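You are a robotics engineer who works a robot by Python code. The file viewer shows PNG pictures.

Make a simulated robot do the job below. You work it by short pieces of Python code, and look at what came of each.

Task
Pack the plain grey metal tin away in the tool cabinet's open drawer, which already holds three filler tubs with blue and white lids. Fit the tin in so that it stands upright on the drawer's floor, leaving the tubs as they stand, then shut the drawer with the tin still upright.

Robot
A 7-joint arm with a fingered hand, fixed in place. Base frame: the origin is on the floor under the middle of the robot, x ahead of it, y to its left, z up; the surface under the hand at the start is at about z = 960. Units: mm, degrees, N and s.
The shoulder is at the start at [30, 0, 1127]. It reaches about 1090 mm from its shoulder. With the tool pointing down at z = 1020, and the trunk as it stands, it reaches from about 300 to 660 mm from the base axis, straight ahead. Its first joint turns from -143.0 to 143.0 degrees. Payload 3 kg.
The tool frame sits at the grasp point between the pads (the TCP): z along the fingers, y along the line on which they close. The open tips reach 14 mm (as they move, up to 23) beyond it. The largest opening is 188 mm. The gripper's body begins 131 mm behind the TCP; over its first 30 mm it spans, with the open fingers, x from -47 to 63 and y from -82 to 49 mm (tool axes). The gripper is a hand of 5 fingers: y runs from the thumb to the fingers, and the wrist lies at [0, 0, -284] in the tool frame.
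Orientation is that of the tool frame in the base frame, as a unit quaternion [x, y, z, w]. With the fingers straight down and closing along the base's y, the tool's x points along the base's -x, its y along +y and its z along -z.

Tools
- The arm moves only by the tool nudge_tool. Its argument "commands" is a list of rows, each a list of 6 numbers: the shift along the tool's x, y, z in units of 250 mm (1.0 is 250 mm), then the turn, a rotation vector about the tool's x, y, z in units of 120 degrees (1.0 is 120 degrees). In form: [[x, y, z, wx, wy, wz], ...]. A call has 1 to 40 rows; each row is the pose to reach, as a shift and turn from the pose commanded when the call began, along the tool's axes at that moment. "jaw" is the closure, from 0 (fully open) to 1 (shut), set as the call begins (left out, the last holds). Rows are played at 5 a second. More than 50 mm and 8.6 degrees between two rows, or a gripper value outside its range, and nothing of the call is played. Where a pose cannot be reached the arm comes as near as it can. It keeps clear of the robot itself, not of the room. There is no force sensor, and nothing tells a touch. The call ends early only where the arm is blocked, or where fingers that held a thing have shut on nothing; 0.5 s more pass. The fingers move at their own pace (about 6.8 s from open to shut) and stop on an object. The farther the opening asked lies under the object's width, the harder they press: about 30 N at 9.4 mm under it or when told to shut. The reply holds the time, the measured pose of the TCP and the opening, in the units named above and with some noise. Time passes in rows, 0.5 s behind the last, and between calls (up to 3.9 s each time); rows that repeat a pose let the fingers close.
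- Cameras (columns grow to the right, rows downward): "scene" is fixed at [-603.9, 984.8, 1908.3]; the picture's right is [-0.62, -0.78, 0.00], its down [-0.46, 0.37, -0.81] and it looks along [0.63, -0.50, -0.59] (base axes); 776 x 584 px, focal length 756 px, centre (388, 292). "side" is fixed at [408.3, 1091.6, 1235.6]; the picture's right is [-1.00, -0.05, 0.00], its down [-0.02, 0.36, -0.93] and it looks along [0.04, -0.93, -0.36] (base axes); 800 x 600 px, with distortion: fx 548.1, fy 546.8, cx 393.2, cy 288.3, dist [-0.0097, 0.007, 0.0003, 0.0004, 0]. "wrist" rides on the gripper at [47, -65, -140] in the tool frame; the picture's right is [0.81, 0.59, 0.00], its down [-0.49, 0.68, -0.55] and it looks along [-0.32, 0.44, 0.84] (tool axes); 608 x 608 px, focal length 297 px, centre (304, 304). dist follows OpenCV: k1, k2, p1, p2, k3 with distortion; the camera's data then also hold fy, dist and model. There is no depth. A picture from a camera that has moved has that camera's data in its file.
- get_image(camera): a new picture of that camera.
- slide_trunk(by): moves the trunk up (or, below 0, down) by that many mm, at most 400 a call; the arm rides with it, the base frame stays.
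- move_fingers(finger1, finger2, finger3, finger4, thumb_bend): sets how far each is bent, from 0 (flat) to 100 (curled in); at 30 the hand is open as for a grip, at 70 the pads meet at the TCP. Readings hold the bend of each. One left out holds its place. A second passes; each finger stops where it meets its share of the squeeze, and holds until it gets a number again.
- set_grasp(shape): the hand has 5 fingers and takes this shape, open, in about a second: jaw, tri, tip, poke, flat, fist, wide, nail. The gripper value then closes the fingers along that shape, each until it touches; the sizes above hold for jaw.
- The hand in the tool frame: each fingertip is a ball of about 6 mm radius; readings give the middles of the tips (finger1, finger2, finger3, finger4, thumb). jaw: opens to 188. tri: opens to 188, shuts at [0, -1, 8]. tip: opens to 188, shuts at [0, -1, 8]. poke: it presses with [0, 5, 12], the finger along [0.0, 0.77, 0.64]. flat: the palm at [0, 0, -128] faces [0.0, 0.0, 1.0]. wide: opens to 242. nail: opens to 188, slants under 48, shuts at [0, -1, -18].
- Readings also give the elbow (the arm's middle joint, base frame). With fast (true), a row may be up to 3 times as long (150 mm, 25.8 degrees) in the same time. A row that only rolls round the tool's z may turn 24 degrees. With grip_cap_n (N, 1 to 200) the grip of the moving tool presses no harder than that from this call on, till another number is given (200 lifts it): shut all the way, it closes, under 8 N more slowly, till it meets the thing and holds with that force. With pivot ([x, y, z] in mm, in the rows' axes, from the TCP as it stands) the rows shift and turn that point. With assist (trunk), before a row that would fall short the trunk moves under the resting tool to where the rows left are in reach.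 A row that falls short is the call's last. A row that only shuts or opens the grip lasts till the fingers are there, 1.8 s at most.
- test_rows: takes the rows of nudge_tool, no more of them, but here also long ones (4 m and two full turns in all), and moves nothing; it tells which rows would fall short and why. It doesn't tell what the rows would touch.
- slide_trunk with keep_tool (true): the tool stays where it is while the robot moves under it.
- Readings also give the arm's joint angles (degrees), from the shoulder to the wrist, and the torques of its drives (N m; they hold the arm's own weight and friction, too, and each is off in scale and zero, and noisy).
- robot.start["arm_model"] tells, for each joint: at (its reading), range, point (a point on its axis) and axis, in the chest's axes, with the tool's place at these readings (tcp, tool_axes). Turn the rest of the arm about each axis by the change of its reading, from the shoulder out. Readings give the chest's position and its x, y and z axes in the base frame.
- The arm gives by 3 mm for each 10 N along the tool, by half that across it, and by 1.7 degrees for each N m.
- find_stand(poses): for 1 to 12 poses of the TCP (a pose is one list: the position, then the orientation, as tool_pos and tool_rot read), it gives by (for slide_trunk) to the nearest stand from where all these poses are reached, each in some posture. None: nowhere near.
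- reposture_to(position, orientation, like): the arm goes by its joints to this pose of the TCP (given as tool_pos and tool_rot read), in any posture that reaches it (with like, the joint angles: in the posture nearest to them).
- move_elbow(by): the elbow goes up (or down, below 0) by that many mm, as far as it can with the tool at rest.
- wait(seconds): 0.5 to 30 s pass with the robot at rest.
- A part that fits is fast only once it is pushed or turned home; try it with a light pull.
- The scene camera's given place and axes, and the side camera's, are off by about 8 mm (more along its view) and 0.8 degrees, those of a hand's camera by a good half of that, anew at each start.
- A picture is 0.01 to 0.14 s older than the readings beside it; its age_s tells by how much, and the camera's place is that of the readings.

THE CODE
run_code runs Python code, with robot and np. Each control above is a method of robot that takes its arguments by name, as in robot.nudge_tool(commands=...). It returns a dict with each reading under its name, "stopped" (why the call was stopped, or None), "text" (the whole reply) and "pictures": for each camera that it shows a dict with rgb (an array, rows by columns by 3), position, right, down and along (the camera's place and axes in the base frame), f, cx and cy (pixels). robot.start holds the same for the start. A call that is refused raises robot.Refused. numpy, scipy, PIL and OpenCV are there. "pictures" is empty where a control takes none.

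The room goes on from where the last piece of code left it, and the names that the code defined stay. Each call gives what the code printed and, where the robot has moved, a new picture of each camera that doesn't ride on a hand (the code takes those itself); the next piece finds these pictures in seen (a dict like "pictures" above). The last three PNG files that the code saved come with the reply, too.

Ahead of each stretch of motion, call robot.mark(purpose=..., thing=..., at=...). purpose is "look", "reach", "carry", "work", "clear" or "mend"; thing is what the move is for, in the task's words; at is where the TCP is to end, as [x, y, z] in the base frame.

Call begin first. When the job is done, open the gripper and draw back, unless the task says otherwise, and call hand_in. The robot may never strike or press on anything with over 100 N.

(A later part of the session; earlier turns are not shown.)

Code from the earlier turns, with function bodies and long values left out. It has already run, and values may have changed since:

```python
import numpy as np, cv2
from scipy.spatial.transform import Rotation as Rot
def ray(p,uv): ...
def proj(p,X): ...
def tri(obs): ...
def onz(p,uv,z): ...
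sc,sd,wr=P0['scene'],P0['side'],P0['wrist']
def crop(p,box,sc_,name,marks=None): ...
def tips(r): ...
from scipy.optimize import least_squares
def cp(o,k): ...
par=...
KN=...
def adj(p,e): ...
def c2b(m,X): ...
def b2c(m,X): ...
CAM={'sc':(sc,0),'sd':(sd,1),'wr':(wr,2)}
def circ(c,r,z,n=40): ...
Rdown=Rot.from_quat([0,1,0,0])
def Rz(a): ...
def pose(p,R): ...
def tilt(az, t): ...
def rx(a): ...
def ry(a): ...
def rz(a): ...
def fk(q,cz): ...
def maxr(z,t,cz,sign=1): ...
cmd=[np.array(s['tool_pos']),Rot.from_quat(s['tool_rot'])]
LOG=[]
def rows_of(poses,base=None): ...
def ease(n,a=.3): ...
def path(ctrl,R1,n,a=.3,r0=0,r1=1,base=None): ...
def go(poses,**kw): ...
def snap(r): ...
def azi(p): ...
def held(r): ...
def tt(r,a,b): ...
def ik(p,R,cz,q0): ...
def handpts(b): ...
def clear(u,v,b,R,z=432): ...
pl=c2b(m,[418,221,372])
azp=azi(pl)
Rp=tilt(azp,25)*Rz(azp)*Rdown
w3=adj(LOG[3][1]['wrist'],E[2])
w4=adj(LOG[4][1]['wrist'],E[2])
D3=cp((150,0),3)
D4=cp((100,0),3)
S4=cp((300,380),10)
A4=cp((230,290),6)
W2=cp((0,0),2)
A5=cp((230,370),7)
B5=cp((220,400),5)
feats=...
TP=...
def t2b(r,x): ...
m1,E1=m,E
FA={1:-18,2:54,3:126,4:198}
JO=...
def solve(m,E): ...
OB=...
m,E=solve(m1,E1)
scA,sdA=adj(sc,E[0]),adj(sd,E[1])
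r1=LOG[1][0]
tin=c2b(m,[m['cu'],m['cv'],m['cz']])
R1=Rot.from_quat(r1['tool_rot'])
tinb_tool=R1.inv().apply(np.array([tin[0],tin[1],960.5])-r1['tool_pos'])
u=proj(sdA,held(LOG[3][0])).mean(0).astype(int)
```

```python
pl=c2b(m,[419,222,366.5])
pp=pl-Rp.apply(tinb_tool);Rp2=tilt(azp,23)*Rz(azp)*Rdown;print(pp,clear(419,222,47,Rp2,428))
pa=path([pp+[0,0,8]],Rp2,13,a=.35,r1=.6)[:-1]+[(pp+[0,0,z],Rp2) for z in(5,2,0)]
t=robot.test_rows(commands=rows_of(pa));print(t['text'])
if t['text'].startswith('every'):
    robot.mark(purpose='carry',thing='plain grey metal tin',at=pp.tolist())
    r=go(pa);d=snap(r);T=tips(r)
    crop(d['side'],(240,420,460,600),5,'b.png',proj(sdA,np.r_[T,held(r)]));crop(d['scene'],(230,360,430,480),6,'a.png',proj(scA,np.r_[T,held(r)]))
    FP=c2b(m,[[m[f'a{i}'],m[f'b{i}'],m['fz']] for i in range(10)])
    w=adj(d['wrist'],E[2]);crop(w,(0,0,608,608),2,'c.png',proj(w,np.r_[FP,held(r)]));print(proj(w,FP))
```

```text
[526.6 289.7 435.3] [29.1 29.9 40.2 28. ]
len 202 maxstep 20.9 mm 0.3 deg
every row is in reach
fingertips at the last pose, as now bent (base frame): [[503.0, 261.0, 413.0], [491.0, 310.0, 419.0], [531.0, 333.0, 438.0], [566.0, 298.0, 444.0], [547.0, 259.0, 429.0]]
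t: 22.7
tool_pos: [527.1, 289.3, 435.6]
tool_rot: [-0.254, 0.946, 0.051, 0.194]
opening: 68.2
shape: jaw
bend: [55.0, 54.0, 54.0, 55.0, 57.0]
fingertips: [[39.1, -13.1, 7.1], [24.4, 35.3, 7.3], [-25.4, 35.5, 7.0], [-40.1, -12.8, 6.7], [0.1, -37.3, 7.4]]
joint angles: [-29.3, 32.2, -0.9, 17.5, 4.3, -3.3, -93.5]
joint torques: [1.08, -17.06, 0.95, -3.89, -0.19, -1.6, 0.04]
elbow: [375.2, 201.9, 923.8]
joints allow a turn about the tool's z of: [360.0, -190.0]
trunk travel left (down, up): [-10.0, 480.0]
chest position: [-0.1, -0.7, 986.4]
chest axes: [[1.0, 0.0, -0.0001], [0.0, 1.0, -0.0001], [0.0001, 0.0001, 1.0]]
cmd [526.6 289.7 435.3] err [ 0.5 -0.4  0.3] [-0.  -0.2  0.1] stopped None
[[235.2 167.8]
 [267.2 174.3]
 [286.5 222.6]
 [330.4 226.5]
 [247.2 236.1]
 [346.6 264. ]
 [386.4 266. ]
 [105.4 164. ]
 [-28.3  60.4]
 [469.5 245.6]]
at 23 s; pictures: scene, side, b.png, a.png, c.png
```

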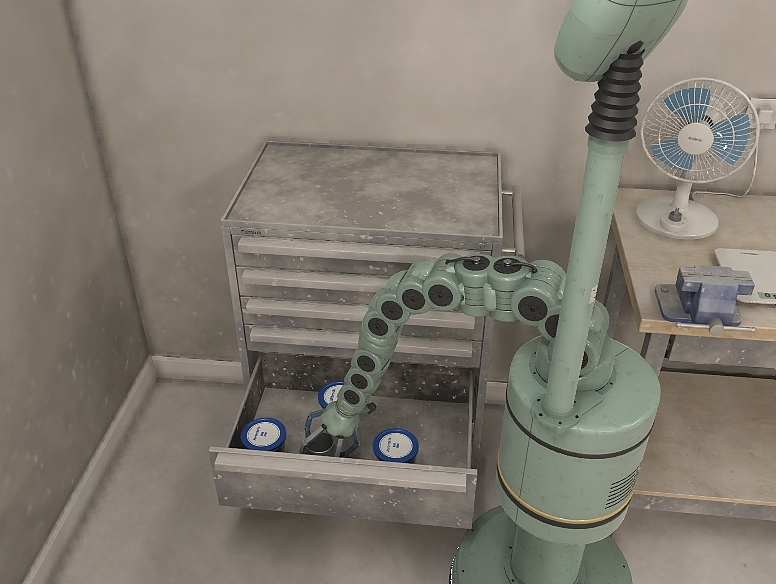

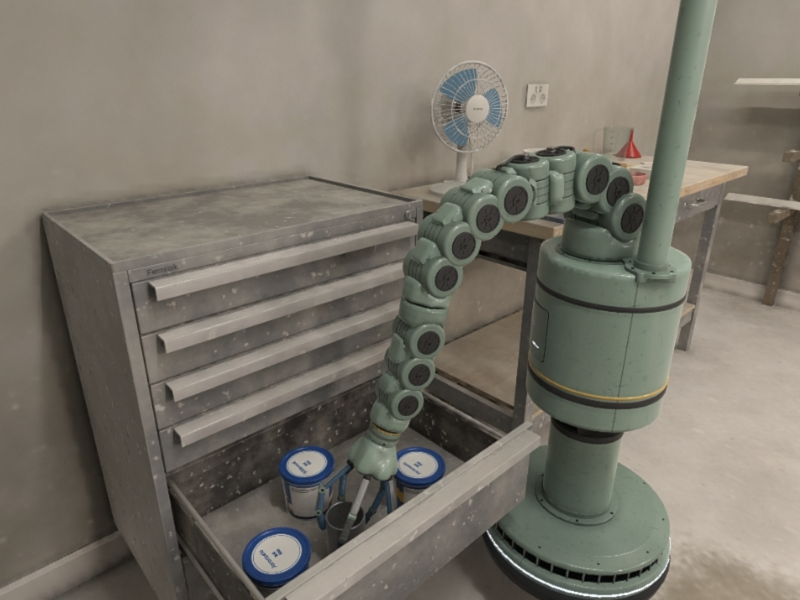

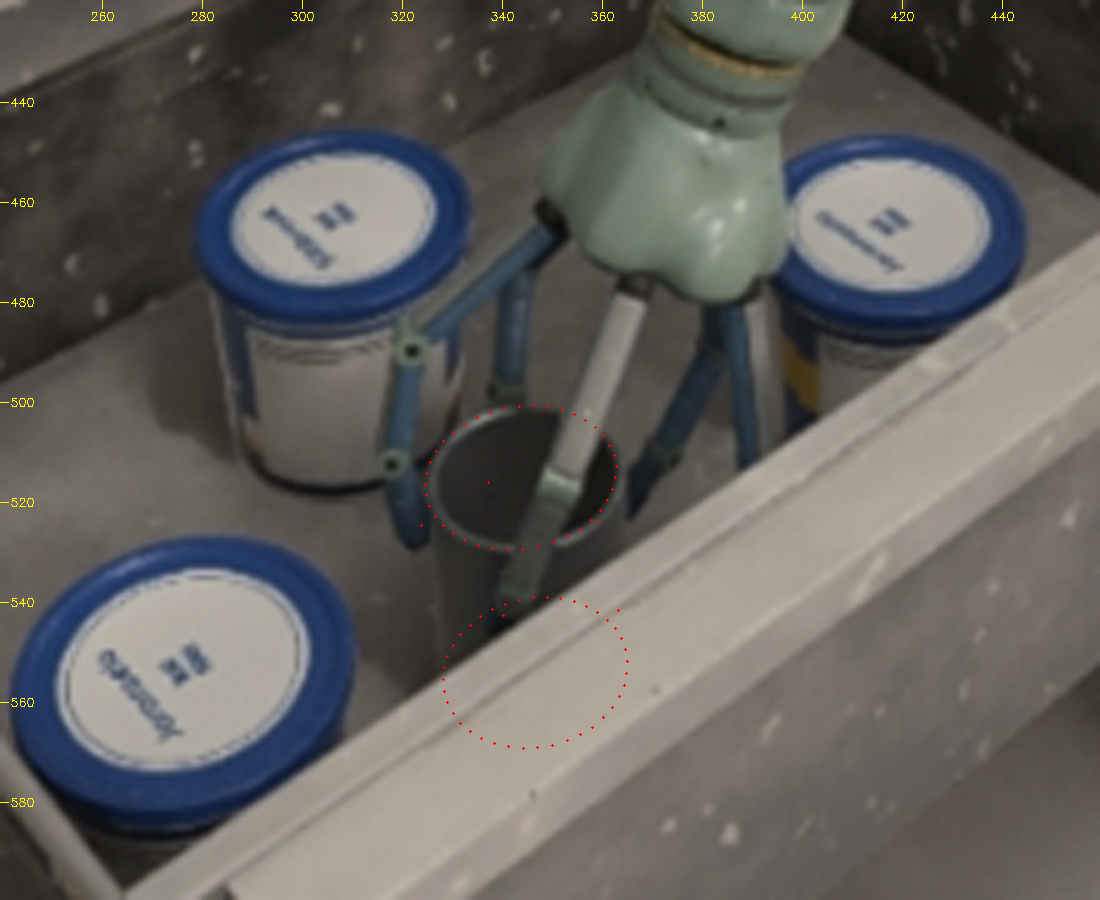

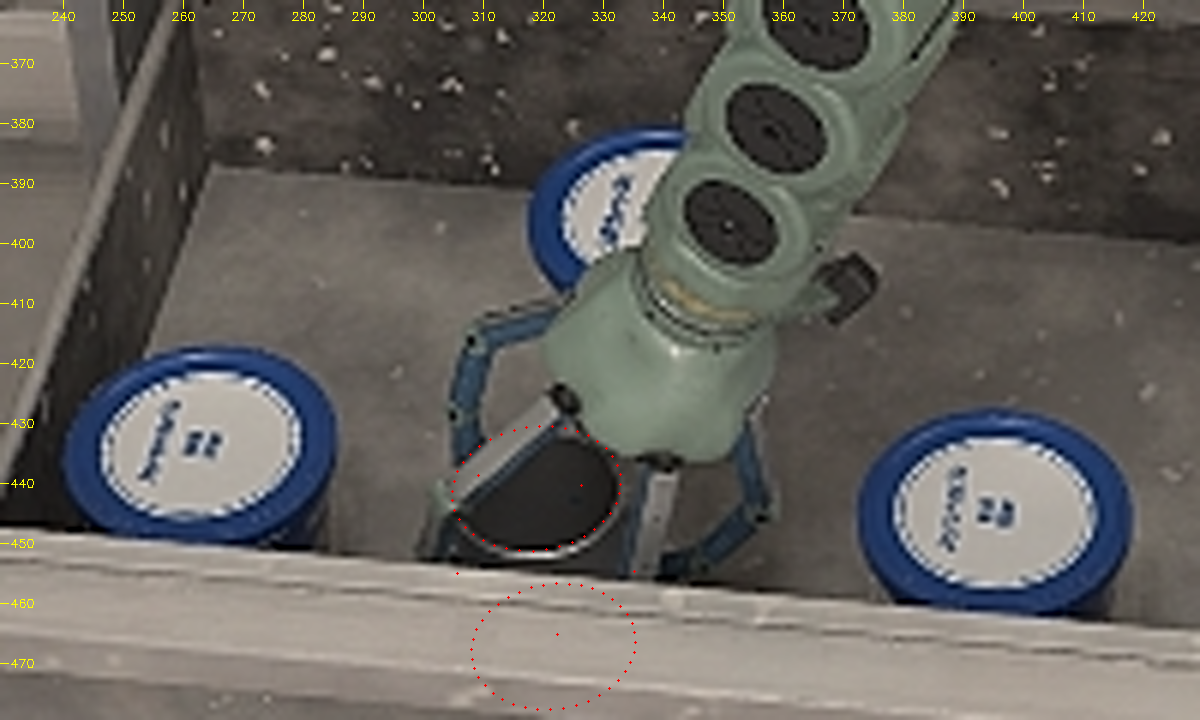

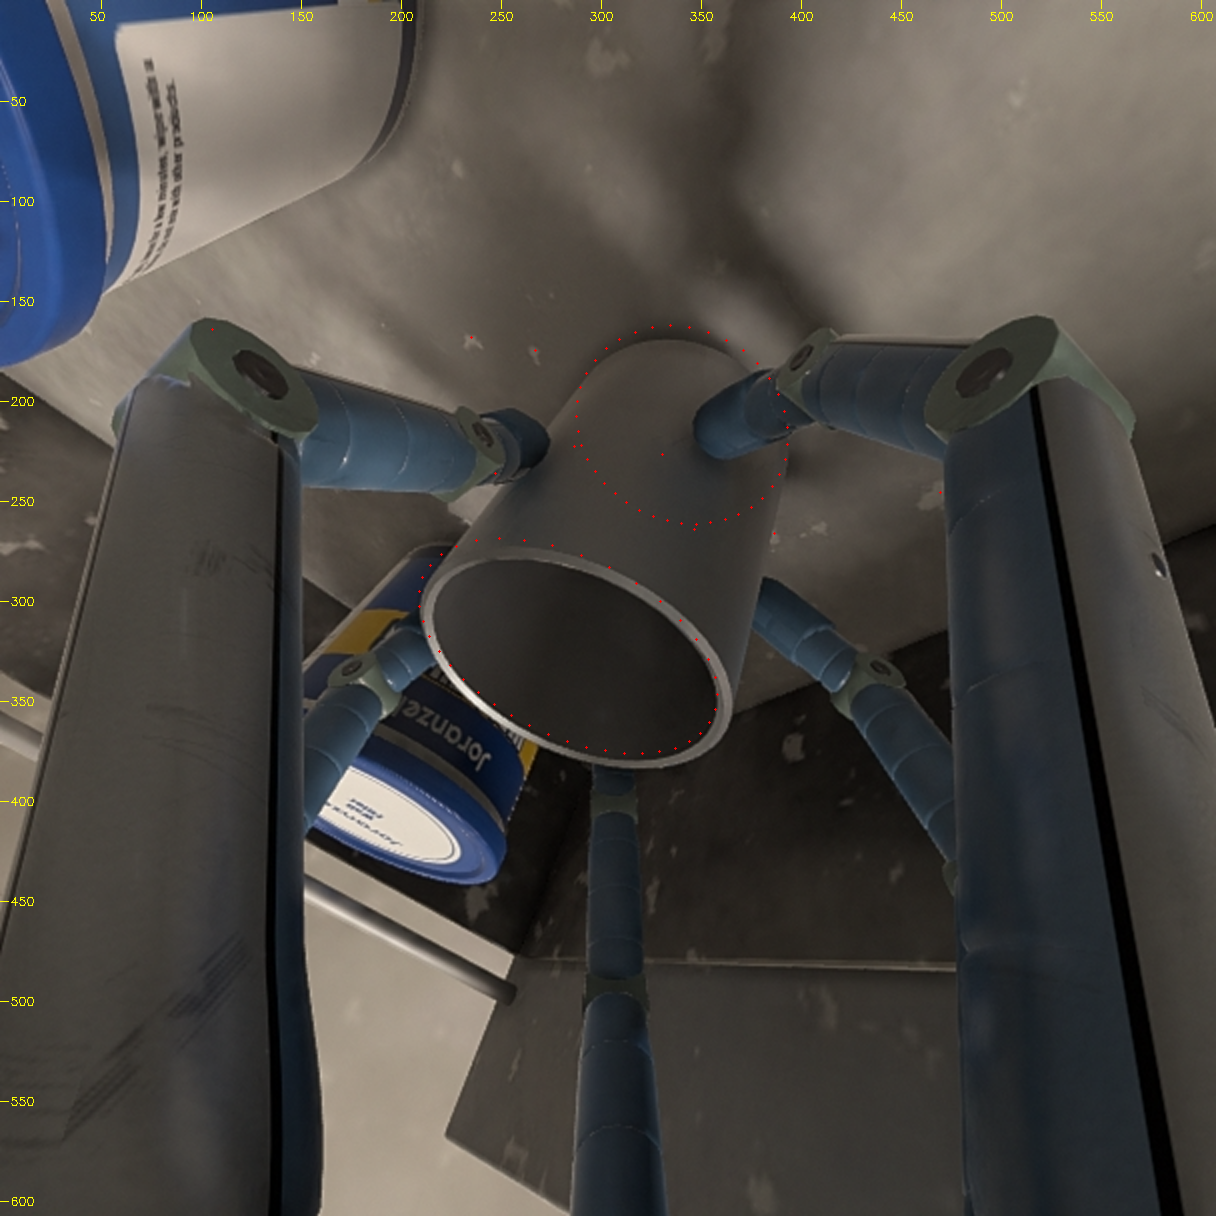

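```python
pp=pp+[0,0,-4]
robot.mark(purpose='carry',thing='plain grey metal tin',at=pp.tolist())
r=go([(pp+[0,0,2],Rp2),(pp,Rp2)]);d=snap(r)
w=adj(d['wrist'],E[2]);crop(w,(150,100,500,420),3,'c.png',proj(w,np.r_[FP,held(r)]))
```

```text
t: 23.6
tool_pos: [527.0, 288.7, 434.1]
tool_rot: [-0.254, 0.946, 0.051, 0.194]
opening: 68.3
shape: jaw
bend: [55.0, 54.0, 54.0, 55.0, 57.0]
fingertips: [[39.1, -13.1, 7.1], [24.4, 35.3, 7.3], [-25.4, 35.5, 7.0], [-40.1, -12.8, 6.7], [0.1, -37.3, 7.4]]
joint angles: [-29.4, 32.4, -0.8, 17.4, 4.3, -3.3, -93.6]
joint torques: [0.38, -7.3, 1.04, 1.16, -0.11, 0.58, 0.07]
elbow: [374.9, 201.0, 919.8]
joints allow a turn about the tool's z of: [360.0, -190.0]
trunk travel left (down, up): [-10.0, 480.0]
chest position: [-0.4, -0.9, 986.5]
chest axes: [[1.0, 0.0, 0.0002], [0.0, 1.0, 0.0001], [-0.0002, -0.0001, 1.0]]
cmd [526.6 289.7 431.3] err [ 0.4 -1.   2.8] [-0.  -0.2  0.1] stopped None
at 24 s; pictures: scene, side, c.png
```

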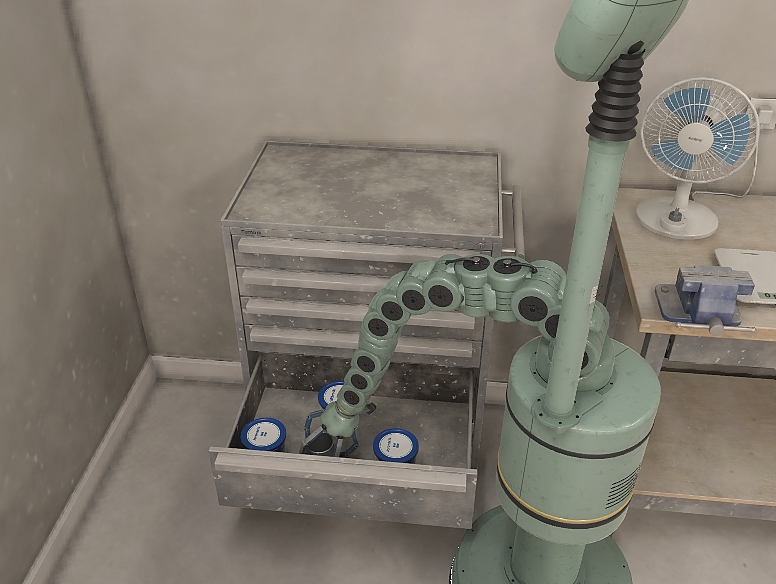

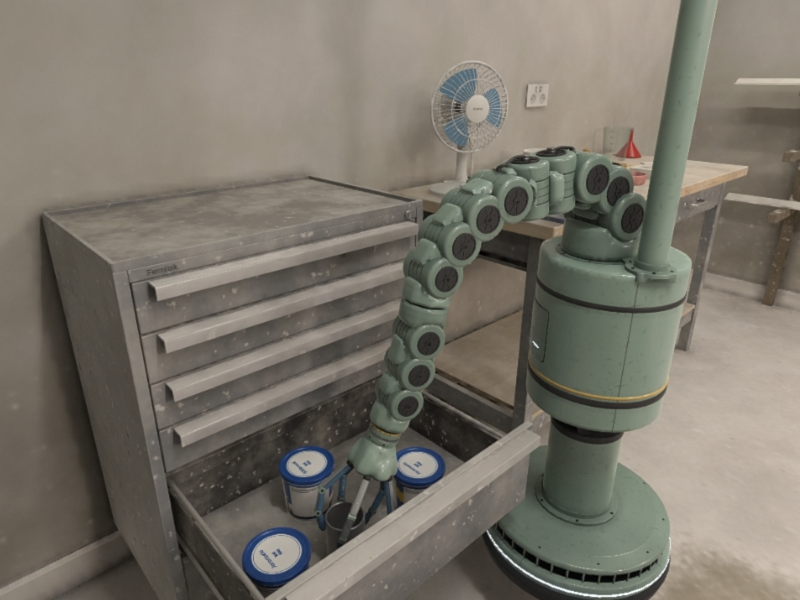

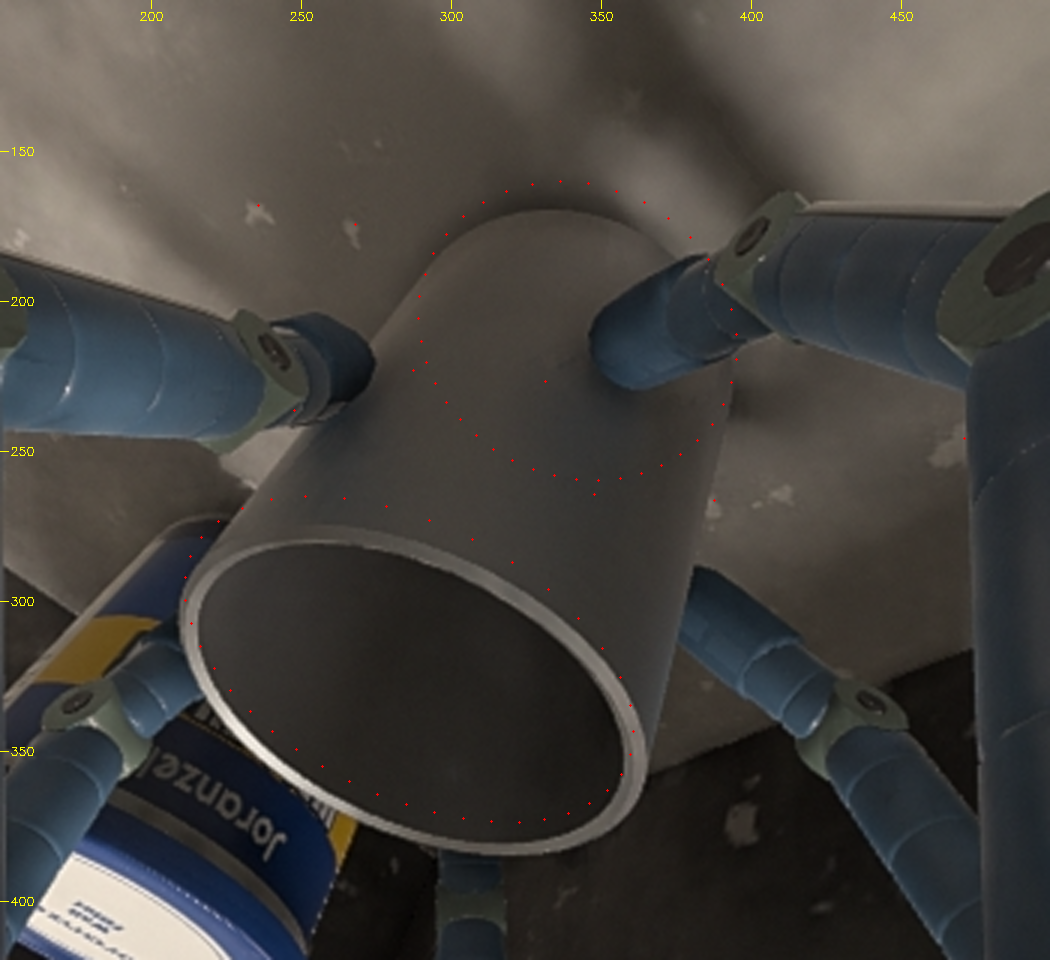

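```python
up=pp+[0,0,135]
robot.mark(purpose='clear',thing='plain grey metal tin',at=up.tolist())
r=go([(pp,Rp2)],jaw=0.41)
if r['opening']>95:
    r=go(path([up],Rp2,8))
d=snap(r)
TinC=np.r_[circ(pl,35.8,365),circ(pl,35.8,464)]
crop(d['side'],(230,400,460,600),5,'b.png',proj(sdA,TinC));crop(d['scene'],(230,360,430,480),6,'a.png',proj(scA,TinC))
w=adj(d['wrist'],E[2]);crop(w,(0,0,608,608),2,'c.png',proj(w,TinC))
```

```text
t: 24.9
tool_pos: [526.2, 290.0, 431.8]
tool_rot: [-0.254, 0.946, 0.051, 0.194]
opening: 110.7
shape: jaw
bend: [46.0, 46.0, 46.0, 46.0, 47.0]
fingertips: [[59.4, -19.0, 7.0], [37.4, 50.8, 7.0], [-36.7, 51.1, 6.8], [-59.0, -19.3, 6.8], [-0.2, -62.3, 7.5]]
joint angles: [-29.3, 32.4, -0.8, 17.4, 4.3, -3.3, -93.5]
joint torques: [0.36, -12.89, 0.97, -1.1, -0.05, -0.54, -0.06]
elbow: [373.4, 200.7, 920.5]
joints allow a turn about the tool's z of: [360.0, -190.0]
trunk travel left (down, up): [-10.0, 480.0]
chest position: [-0.2, -0.8, 986.4]
chest axes: [[1.0, 0.0, 0.0], [0.0, 1.0, 0.0], [0.0, 0.0, 1.0]]
cmd [526.6 289.7 431.3] err [-0.4  0.3  0.5] [-0.  -0.2  0.1] stopped None
len 135 maxstep 21.6 mm 0.0 deg
t: 27.0
tool_pos: [525.2, 289.8, 566.1]
tool_rot: [-0.254, 0.946, 0.052, 0.193]
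opening: 110.6
shape: jaw
bend: [46.0, 46.0, 46.0, 46.0, 47.0]
fingertips: [[59.4, -19.0, 7.0], [37.0, 49.2, 7.3], [-36.9, 49.8, 7.0], [-59.0, -19.3, 6.8], [-0.2, -62.3, 7.5]]
joint angles: [-28.6, 24.1, -2.0, 23.2, -1.9, -2.7, -85.4]
joint torques: [0.08, -13.79, 1.05, -1.5, -0.03, -0.53, -0.02]
elbow: [372.4, 201.3, 1054.8]
joints allow a turn about the tool's z of: [360.0, -260.0]
trunk travel left (down, up): [-10.0, 480.0]
chest position: [-0.1, -0.7, 986.4]
chest axes: [[1.0, 0.0, -0.0001], [0.0, 1.0, -0.0001], [0.0001, 0.0001, 1.0]]
cmd [526.6 289.7 566.3] err [-1.4  0.1 -0.2] [ 0.1 -0.   0.1] stopped None
at 27 s; pictures: scene, side, b.png, a.png, c.png
```

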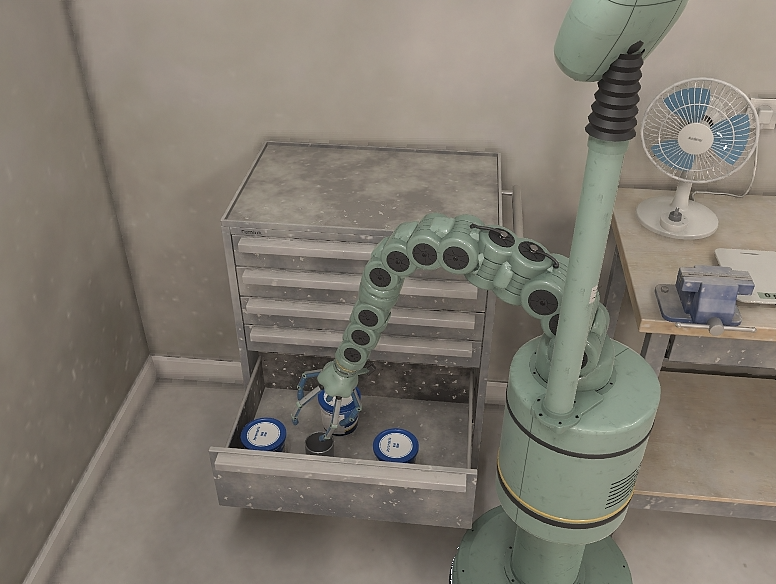

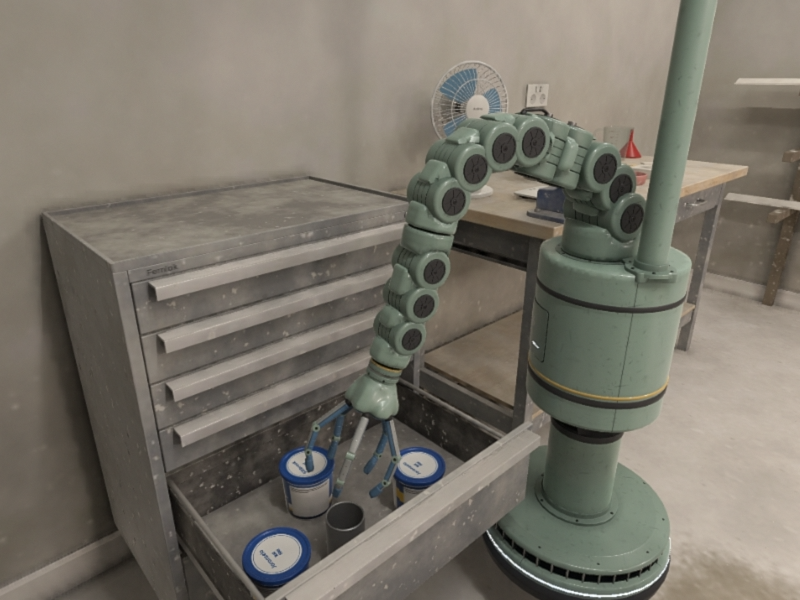

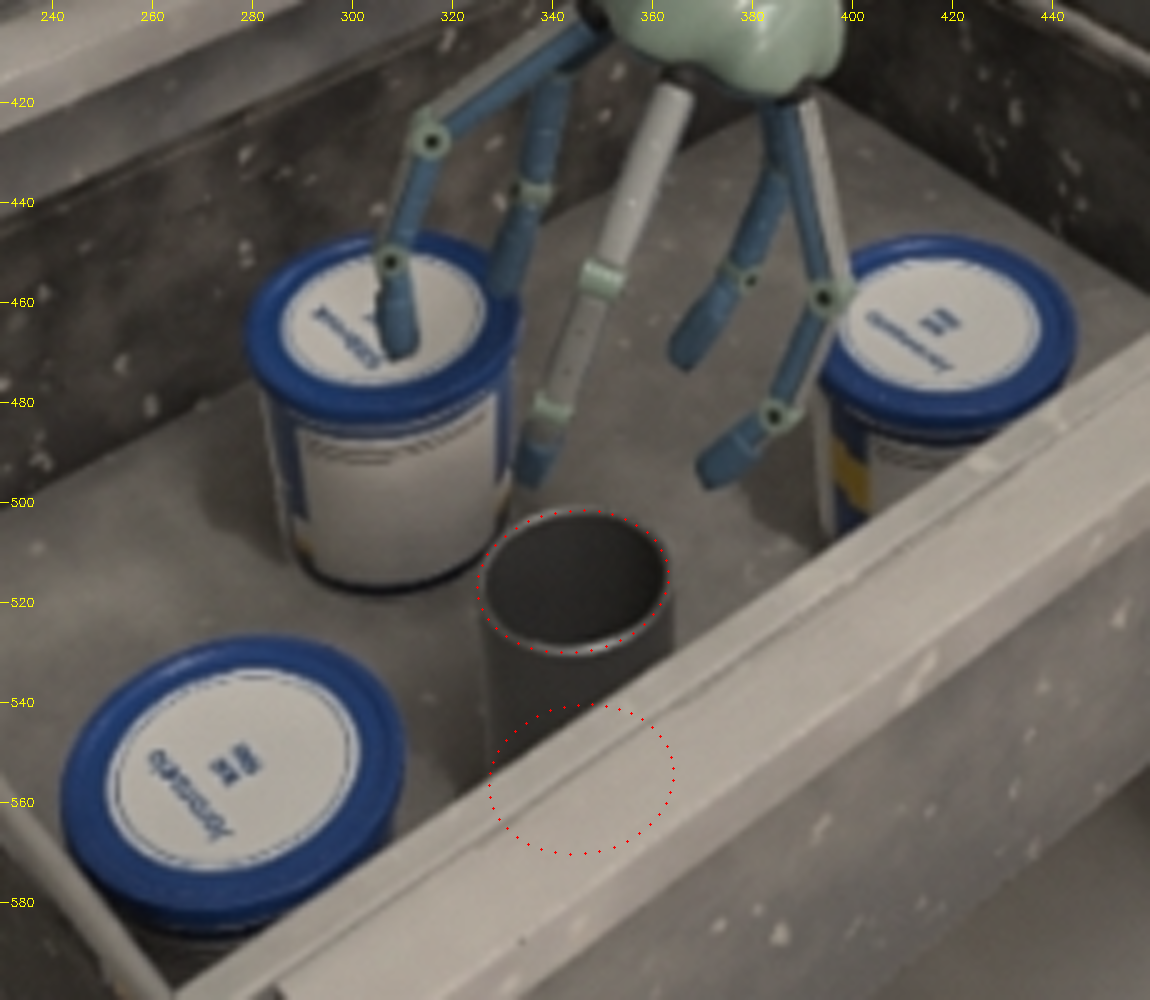

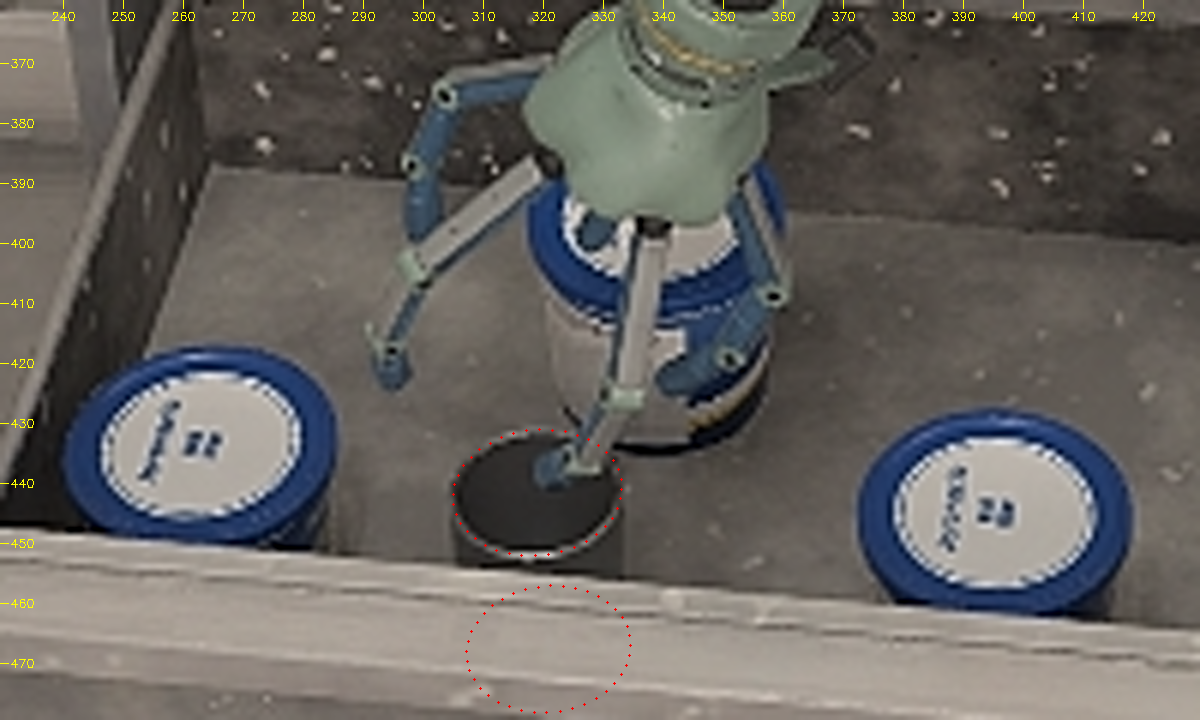

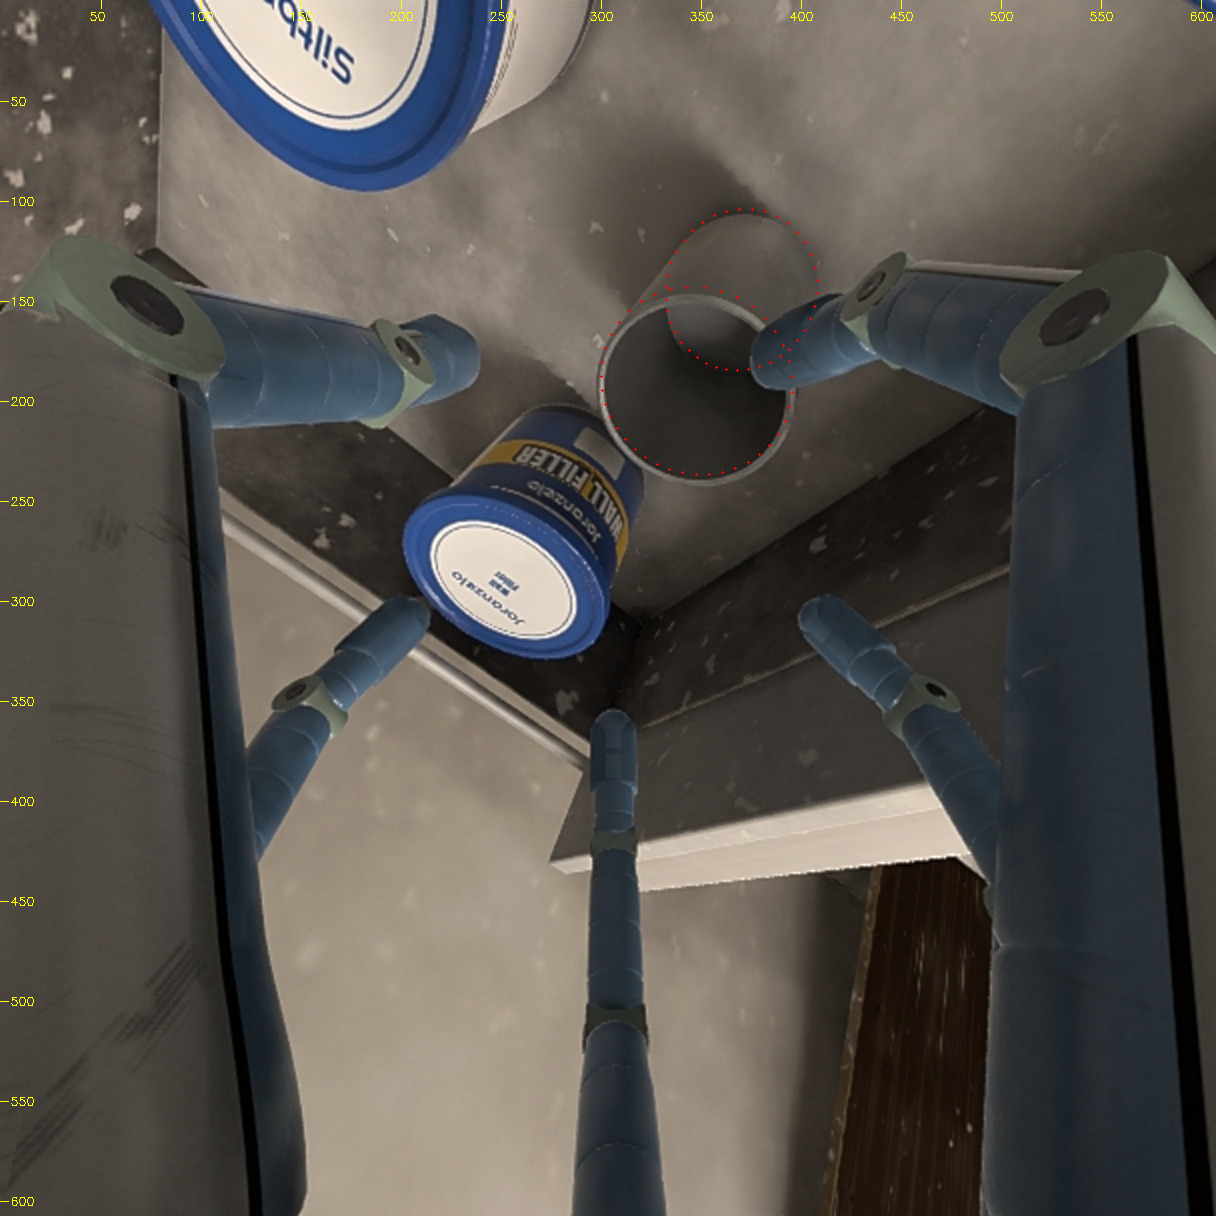

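```python
th=np.radians(m['th']);eu=np.array([np.cos(th),np.sin(th),0]);ev=np.array([-np.sin(th),np.cos(th),0]);ez=np.array([0,0,1.])
def Rpush(t,lean):
    t=np.radians(t);dn=-ez*np.cos(np.radians(lean))+eu*np.sin(np.radians(lean))
    z=dn*np.cos(t)-ev*np.sin(t);f=-ev*np.cos(t)-dn*np.sin(t)
    return Rot.from_matrix(np.array([f,np.cross(z,f),z]).T@rz(np.radians(-234)))
Rs=Rpush(34,8)
H=b2c(m,Rs.apply(handpts(70))+c2b(m,[0,0,0]));print(H[57:][::3][:7],H[76:][::3])
U,Z=345,516
ps0=c2b(m,[U,440,Z])
paA=path([c2b(m,[410,235,640]),c2b(m,[365,400,650]),c2b(m,[U,448,590]),ps0],Rs,21,a=.25,r0=.1,r1=.9)
paB=path([c2b(m,[U,55,Z])],Rs,12,a=.05,base=paA[-1])
q=np.array(r['joint angles'])
for i,(p_,R_) in enumerate(paA+paB):
    q,e=ik(p_,R_,986.4,q);b=min(70,46+i*.2*40/6.8)
    X=b2c(m,R_.apply(handpts(b))+p_);X0=b2c(m,R_.apply(handpts(46))+p_)
    cl=lambda X:np.hypot(np.maximum(0,np.maximum(347-X[:,1],X[:,1]-395)),np.maximum(0,X[:,2]-553)).min()-8
    A=b2c(m,fk(q,986.4)[2])
    print(b2c(m,p_),q,round(e,1),'clr %.0f %.0f'%(cl(X),cl(X0)),'arm minv %.0f'%A[:-1,1].min())
print(robot.test_rows(commands=rows_of(paA+paB))['text'])
```

```text
[[  4.1  50.  131. ]
 [ 13.9  23.1 108.1]
 [ 23.6  -3.9  85.2]
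 [ 20.1  -8.7  59.9]
 [ 16.5 -13.5  34.7]
 [ 10.2 -10.9  15.8]
 [  4.   -8.2  -3. ]] [[-40.1  50.  124.7]
 [-43.1  23.1 100. ]
 [-46.2  -3.9  75.3]
 [-35.8  -8.7  52.1]
 [-25.4 -13.5  28.8]
 [-14.2 -10.9  12.4]
 [ -3.   -8.2  -4. ]]
len 346 maxstep 20.1 mm 2.6 deg
len 385 maxstep 33.3 mm 0.0 deg
[415.1 222.3 569.2] [-28.5  23.9  -2.1  23.3  -1.6  -2.6 -85.5] 0.0 clr 48 48 arm minv 245
[414.3 224.5 577.6] [-28.8  23.4  -2.1  23.6  -1.5  -2.5 -85.3] 0.0 clr 51 50 arm minv 247
[412.7 229.5 590.2] [-29.4  22.6  -2.2  24.2  -1.1  -2.5 -85. ] 0.0 clr 56 52 arm minv 252
[409.8 238.8 604.6] [-29.5  21.6  -4.6  24.8   3.2  -2.3 -84. ] 0.0 clr 58 51 arm minv 265
[405.7 252.6 617.7] [-29.3  20.7  -9.6  25.3  11.2  -1.9 -81.1] 0.0 clr 57 48 arm minv 287
[400.8 269.5 627.4] [-29.6  19.9 -14.8  25.4  18.5  -1.  -76.6] 0.0 clr 55 46 arm minv 312
[395.5 287.9 633.6] [-29.3  19.3 -20.8  25.1  23.9   0.5 -69.5] 0.0 clr 54 46 arm minv 338
[390.  306.9 636.9] [-28.3  18.8 -26.9  24.3  24.9   2.5 -58.5] 0.0 clr 55 48 arm minv 337
[384.4 326.2 637.8] [-27.4  18.6 -31.5  23.1  21.5   4.7 -45.5] 0.0 clr 56 48 arm minv 336
[378.8 345.5 636.7] [-27.2  18.7 -34.3  21.7  15.7   6.9 -33. ] 0.0 clr 55 46 arm minv 335
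[373.1 364.6 633.8] [-27.6  19.3 -35.4  20.2   8.7   9.2 -21.9] 0.0 clr 52 46 arm minv 335
[367.4 383.2 629.1] [-28.8  20.4 -35.3  18.8   1.3  11.6 -12.4] 0.0 clr 50 42 arm minv 336
[361.7 401.  621.7] [-30.7  21.9 -34.2  17.5  -6.1  13.9  -4.4] 0.0 clr 46 36 arm minv 338
[356.2 416.9 610.8] [-33.3  23.8 -32.2  16.1 -13.5  16.2   2.3] 0.0 clr 41 35 arm minv 342
[351.6 429.3 595.7] [-36.4  25.9 -29.7  14.8 -20.5  18.4   7.5] 0.0 clr 38 38 arm minv 348
[348.4 437.1 577.5] [-39.7  28.2 -26.7  13.4 -26.9  20.2  11.1] 0.0 clr 26 31 arm minv 355
[346.4 440.7 558.5] [-43.1  30.3 -23.7  12.  -32.   21.8  13.1] 0.0 clr 22 14 arm minv 363
[345.4 441.5 541.2] [-45.   31.7 -21.8  11.1 -35.4  22.4  14. ] 0.0 clr 23 -3 arm minv 368
[345.1 441.  527.6] [-45.7  32.6 -20.9  10.7 -37.6  22.4  14.6] 0.0 clr 22 -8 arm minv 368
[345.  440.3 518.9] [-46.1  33.1 -20.4  10.4 -39.   22.4  14.8] 0.0 clr 22 -8 arm minv 368
[345. 440. 516.] [-46.3  33.3 -20.2  10.3 -39.4  22.4  14.9] 0.0 clr 23 -8 arm minv 368
[345.  413.9 516. ] [-42.5  32.7 -21.3  11.5 -40.2  21.3  15.7] 0.0 clr -3 -8 arm minv 361
[345.  380.6 516. ] [-37.9  32.  -22.6  12.8 -41.4  20.   16.5] 0.0 clr -8 -8 arm minv 350
[345.  347.3 516. ] [-33.7  31.5 -23.5  14.  -43.   18.7  17. ] 0.0 clr -8 -8 arm minv 339
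[345. 314. 516.] [-29.6  31.  -24.2  14.9 -44.9  17.6  17.3] 0.0 clr -8 -8 arm minv 329
[345.  280.7 516. ] [-25.7  30.6 -24.6  15.7 -47.4  16.6  17.5] 0.0 clr -8 -8 arm minv 320
[345.  247.4 516. ] [-21.8  30.3 -24.8  16.3 -50.2  15.7  17.5] 0.0 clr 1 -8 arm minv 311
[345.  214.1 516. ] [-18.1  30.2 -24.8  16.7 -53.4  14.9  17.2] 0.0 clr 32 18 arm minv 300
[345.  180.8 516. ] [-14.3  30.1 -24.5  16.9 -56.8  14.3  16.5] 0.0 clr 64 51 arm minv 288
[345.  147.5 516. ] [-10.8  30.1 -23.9  16.9 -60.3  13.8  15.3] 0.0 clr 96 85 arm minv 273
[345.  114.2 516. ] [ -7.4  30.2 -23.1  16.8 -63.6  13.3  13.6] 0.0 clr 128 118 arm minv 239
[345.   80.9 516. ] [ -4.4  30.4 -22.   16.5 -66.7  12.9  11.1] 0.0 clr 160 151 arm minv 206
[345.  55. 516.] [ -2.4  30.6 -21.   16.1 -68.7  12.7   8.7] 0.0 clr 184 177 arm minv 180
every row is in reach
fingertips at the last pose, as now bent (base frame): [[546.0, 91.0, 491.0], [564.0, 159.0, 476.0], [629.0, 173.0, 508.0], [650.0, 113.0, 542.0], [598.0, 62.0, 533.0]]
at 27 s; pictures: scene, side
```

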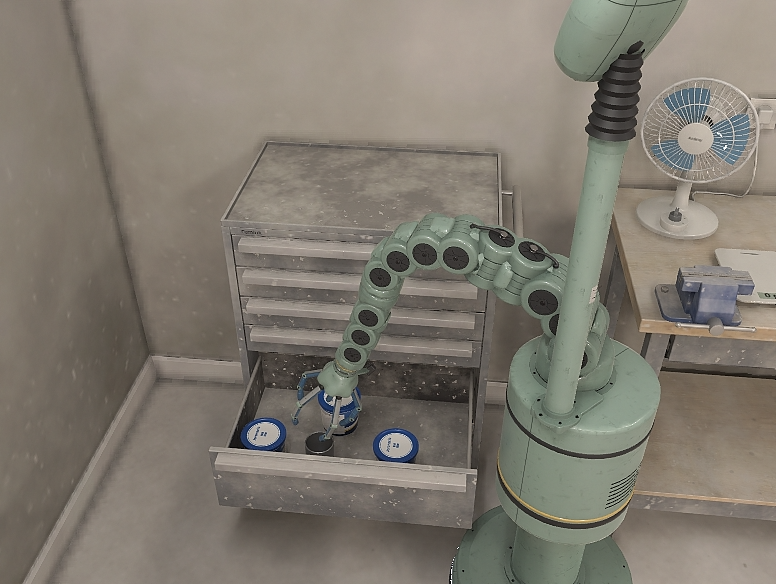

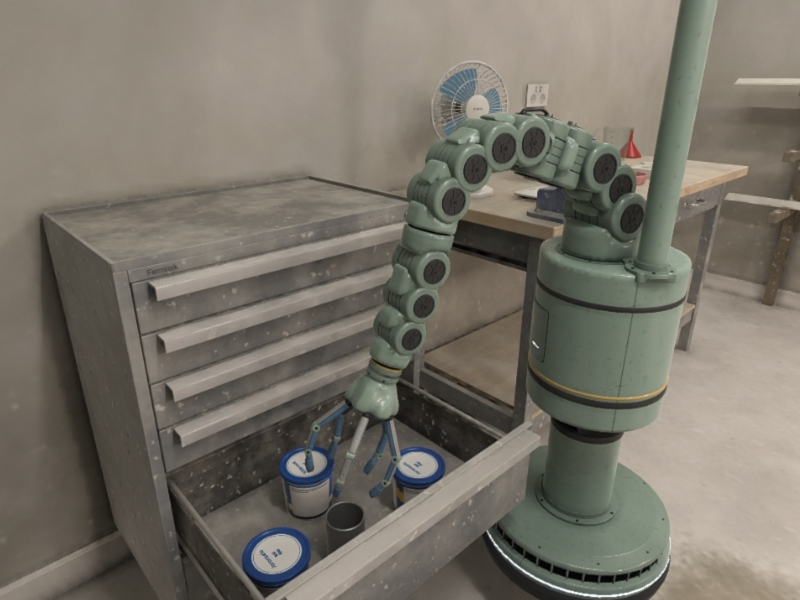

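```python
Z=510;ps0=c2b(m,[U,432,Z])
paA=path([c2b(m,[410,235,635]),c2b(m,[365,400,645]),c2b(m,[U,450,585]),ps0],Rs,23,a=.25)
Ra,Rb=cmd[1],Rpush(10,4)
def sl(A,B,f): return A*Rot.from_rotvec((A.inv()*B).as_rotvec()*f)
ff=np.clip(ease(23,.25)/.95,0,1)
paA=[(p_,sl(sl(Ra,Rb,f),sl(Rb,Rs,f),f)) for (p_,_),f in zip(paA,ff)]
paB=path([c2b(m,[U,42,Z])],Rs,12,a=.05,base=paA[-1])
q=np.array(r['joint angles']);cls=[]
for i,(p_,R_) in enumerate(paA):
    q,e=ik(p_,R_,986.4,q);cls.append(cl(b2c(m,R_.apply(handpts(min(70,46+i*.2*35/6.8)))+p_)))
    if i%3==1: print(q)
print(np.array(cls))
t=robot.test_rows(commands=rows_of(paA+paB));print(t['text'])
if t['text'].startswith('every') and min(cls)>10:
    robot.mark(purpose='reach',thing='drawer',at=ps0.tolist())
    r=go(paA,jaw=1.0,grip_cap_n=30);d=snap(r)
    Hh=t2b(r,handpts(70))
    crop(d['side'],(320,420,560,600),5,'b.png',proj(sdA,Hh));crop(d['scene'],(260,380,440,520),6,'a.png',proj(scA,Hh))
    w=adj(d['wrist'],E[2]);HL=c2b(m,[[u,m['vo']+m['hv'],z] for u in range(250,630,10) for z in(m['hzt'],m['hzb'])]);crop(w,(0,0,608,608),2,'c.png',proj(w,HL))
```

```text
len 343 maxstep 18.2 mm 1.9 deg
len 390 maxstep 33.7 mm 0.0 deg
[-27.6  23.6  -3.9  23.2   2.1  -1.8 -85.4]
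[-25.   21.4 -12.6  23.   10.5   1.7 -74.2]
[-27.   20.1 -19.7  22.3  11.4   5.4 -54.7]
[-30.5  20.3 -24.4  20.7   6.8   9.1 -34. ]
[-34.9  22.1 -26.4  18.2  -3.5  13.1 -13.2]
[-40.8  26.5 -24.4  15.  -20.4  17.5   5.1]
[-47.8  31.6 -19.5  11.8 -36.4  21.2  14.4]
[-48.7  33.1 -18.1  11.  -40.1  21.4  15.3]
[47.5 50.1 53.5 55.7 55.4 53.5 52.4 52.4 53.8 54.  52.6 49.8 48.1 43.9 40.4 36.  24.8 17.5 16.4 15.5 13.9 13.5 14. ]
every row is in reach
fingertips at the last pose, as now bent (base frame): [[555.0, 82.0, 485.0], [573.0, 150.0, 469.0], [638.0, 164.0, 502.0], [659.0, 104.0, 536.0], [608.0, 53.0, 527.0]]
t: 32.0
tool_pos: [328.3, 387.2, 510.3]
tool_rot: [-0.054, 0.953, -0.178, 0.241]
opening: 0.1
shape: jaw
bend: [69.0, 70.0, 69.0, 69.0, 70.0]
fingertips: [[9.5, -3.6, 7.7], [2.6, 4.7, 9.1], [-5.0, 6.4, 9.2], [-7.4, -2.3, 9.3], [0.4, -5.5, 7.6]]
joint angles: [-45.3, 33.5, -20.2, 10.5, -40.7, 22.0, 15.8]
joint torques: [0.8, -12.61, -0.29, -1.63, -0.75, 0.35, -0.02]
elbow: [164.4, 376.7, 946.6]
joints allow a turn about the tool's z of: [150.0, -180.0]
trunk travel left (down, up): [-10.0, 480.0]
chest position: [0.1, 0.1, 987.1]
chest axes: [[1.0, 0.0, 0.0001], [0.0, 1.0, 0.0002], [-0.0001, -0.0002, 1.0]]
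cmd [328.3 388.7 510. ] err [ 0.  -1.5  0.3] [ 0.1 -0.1  0. ] stopped None
at 32 s; pictures: scene, side, b.png, a.png, c.png
```

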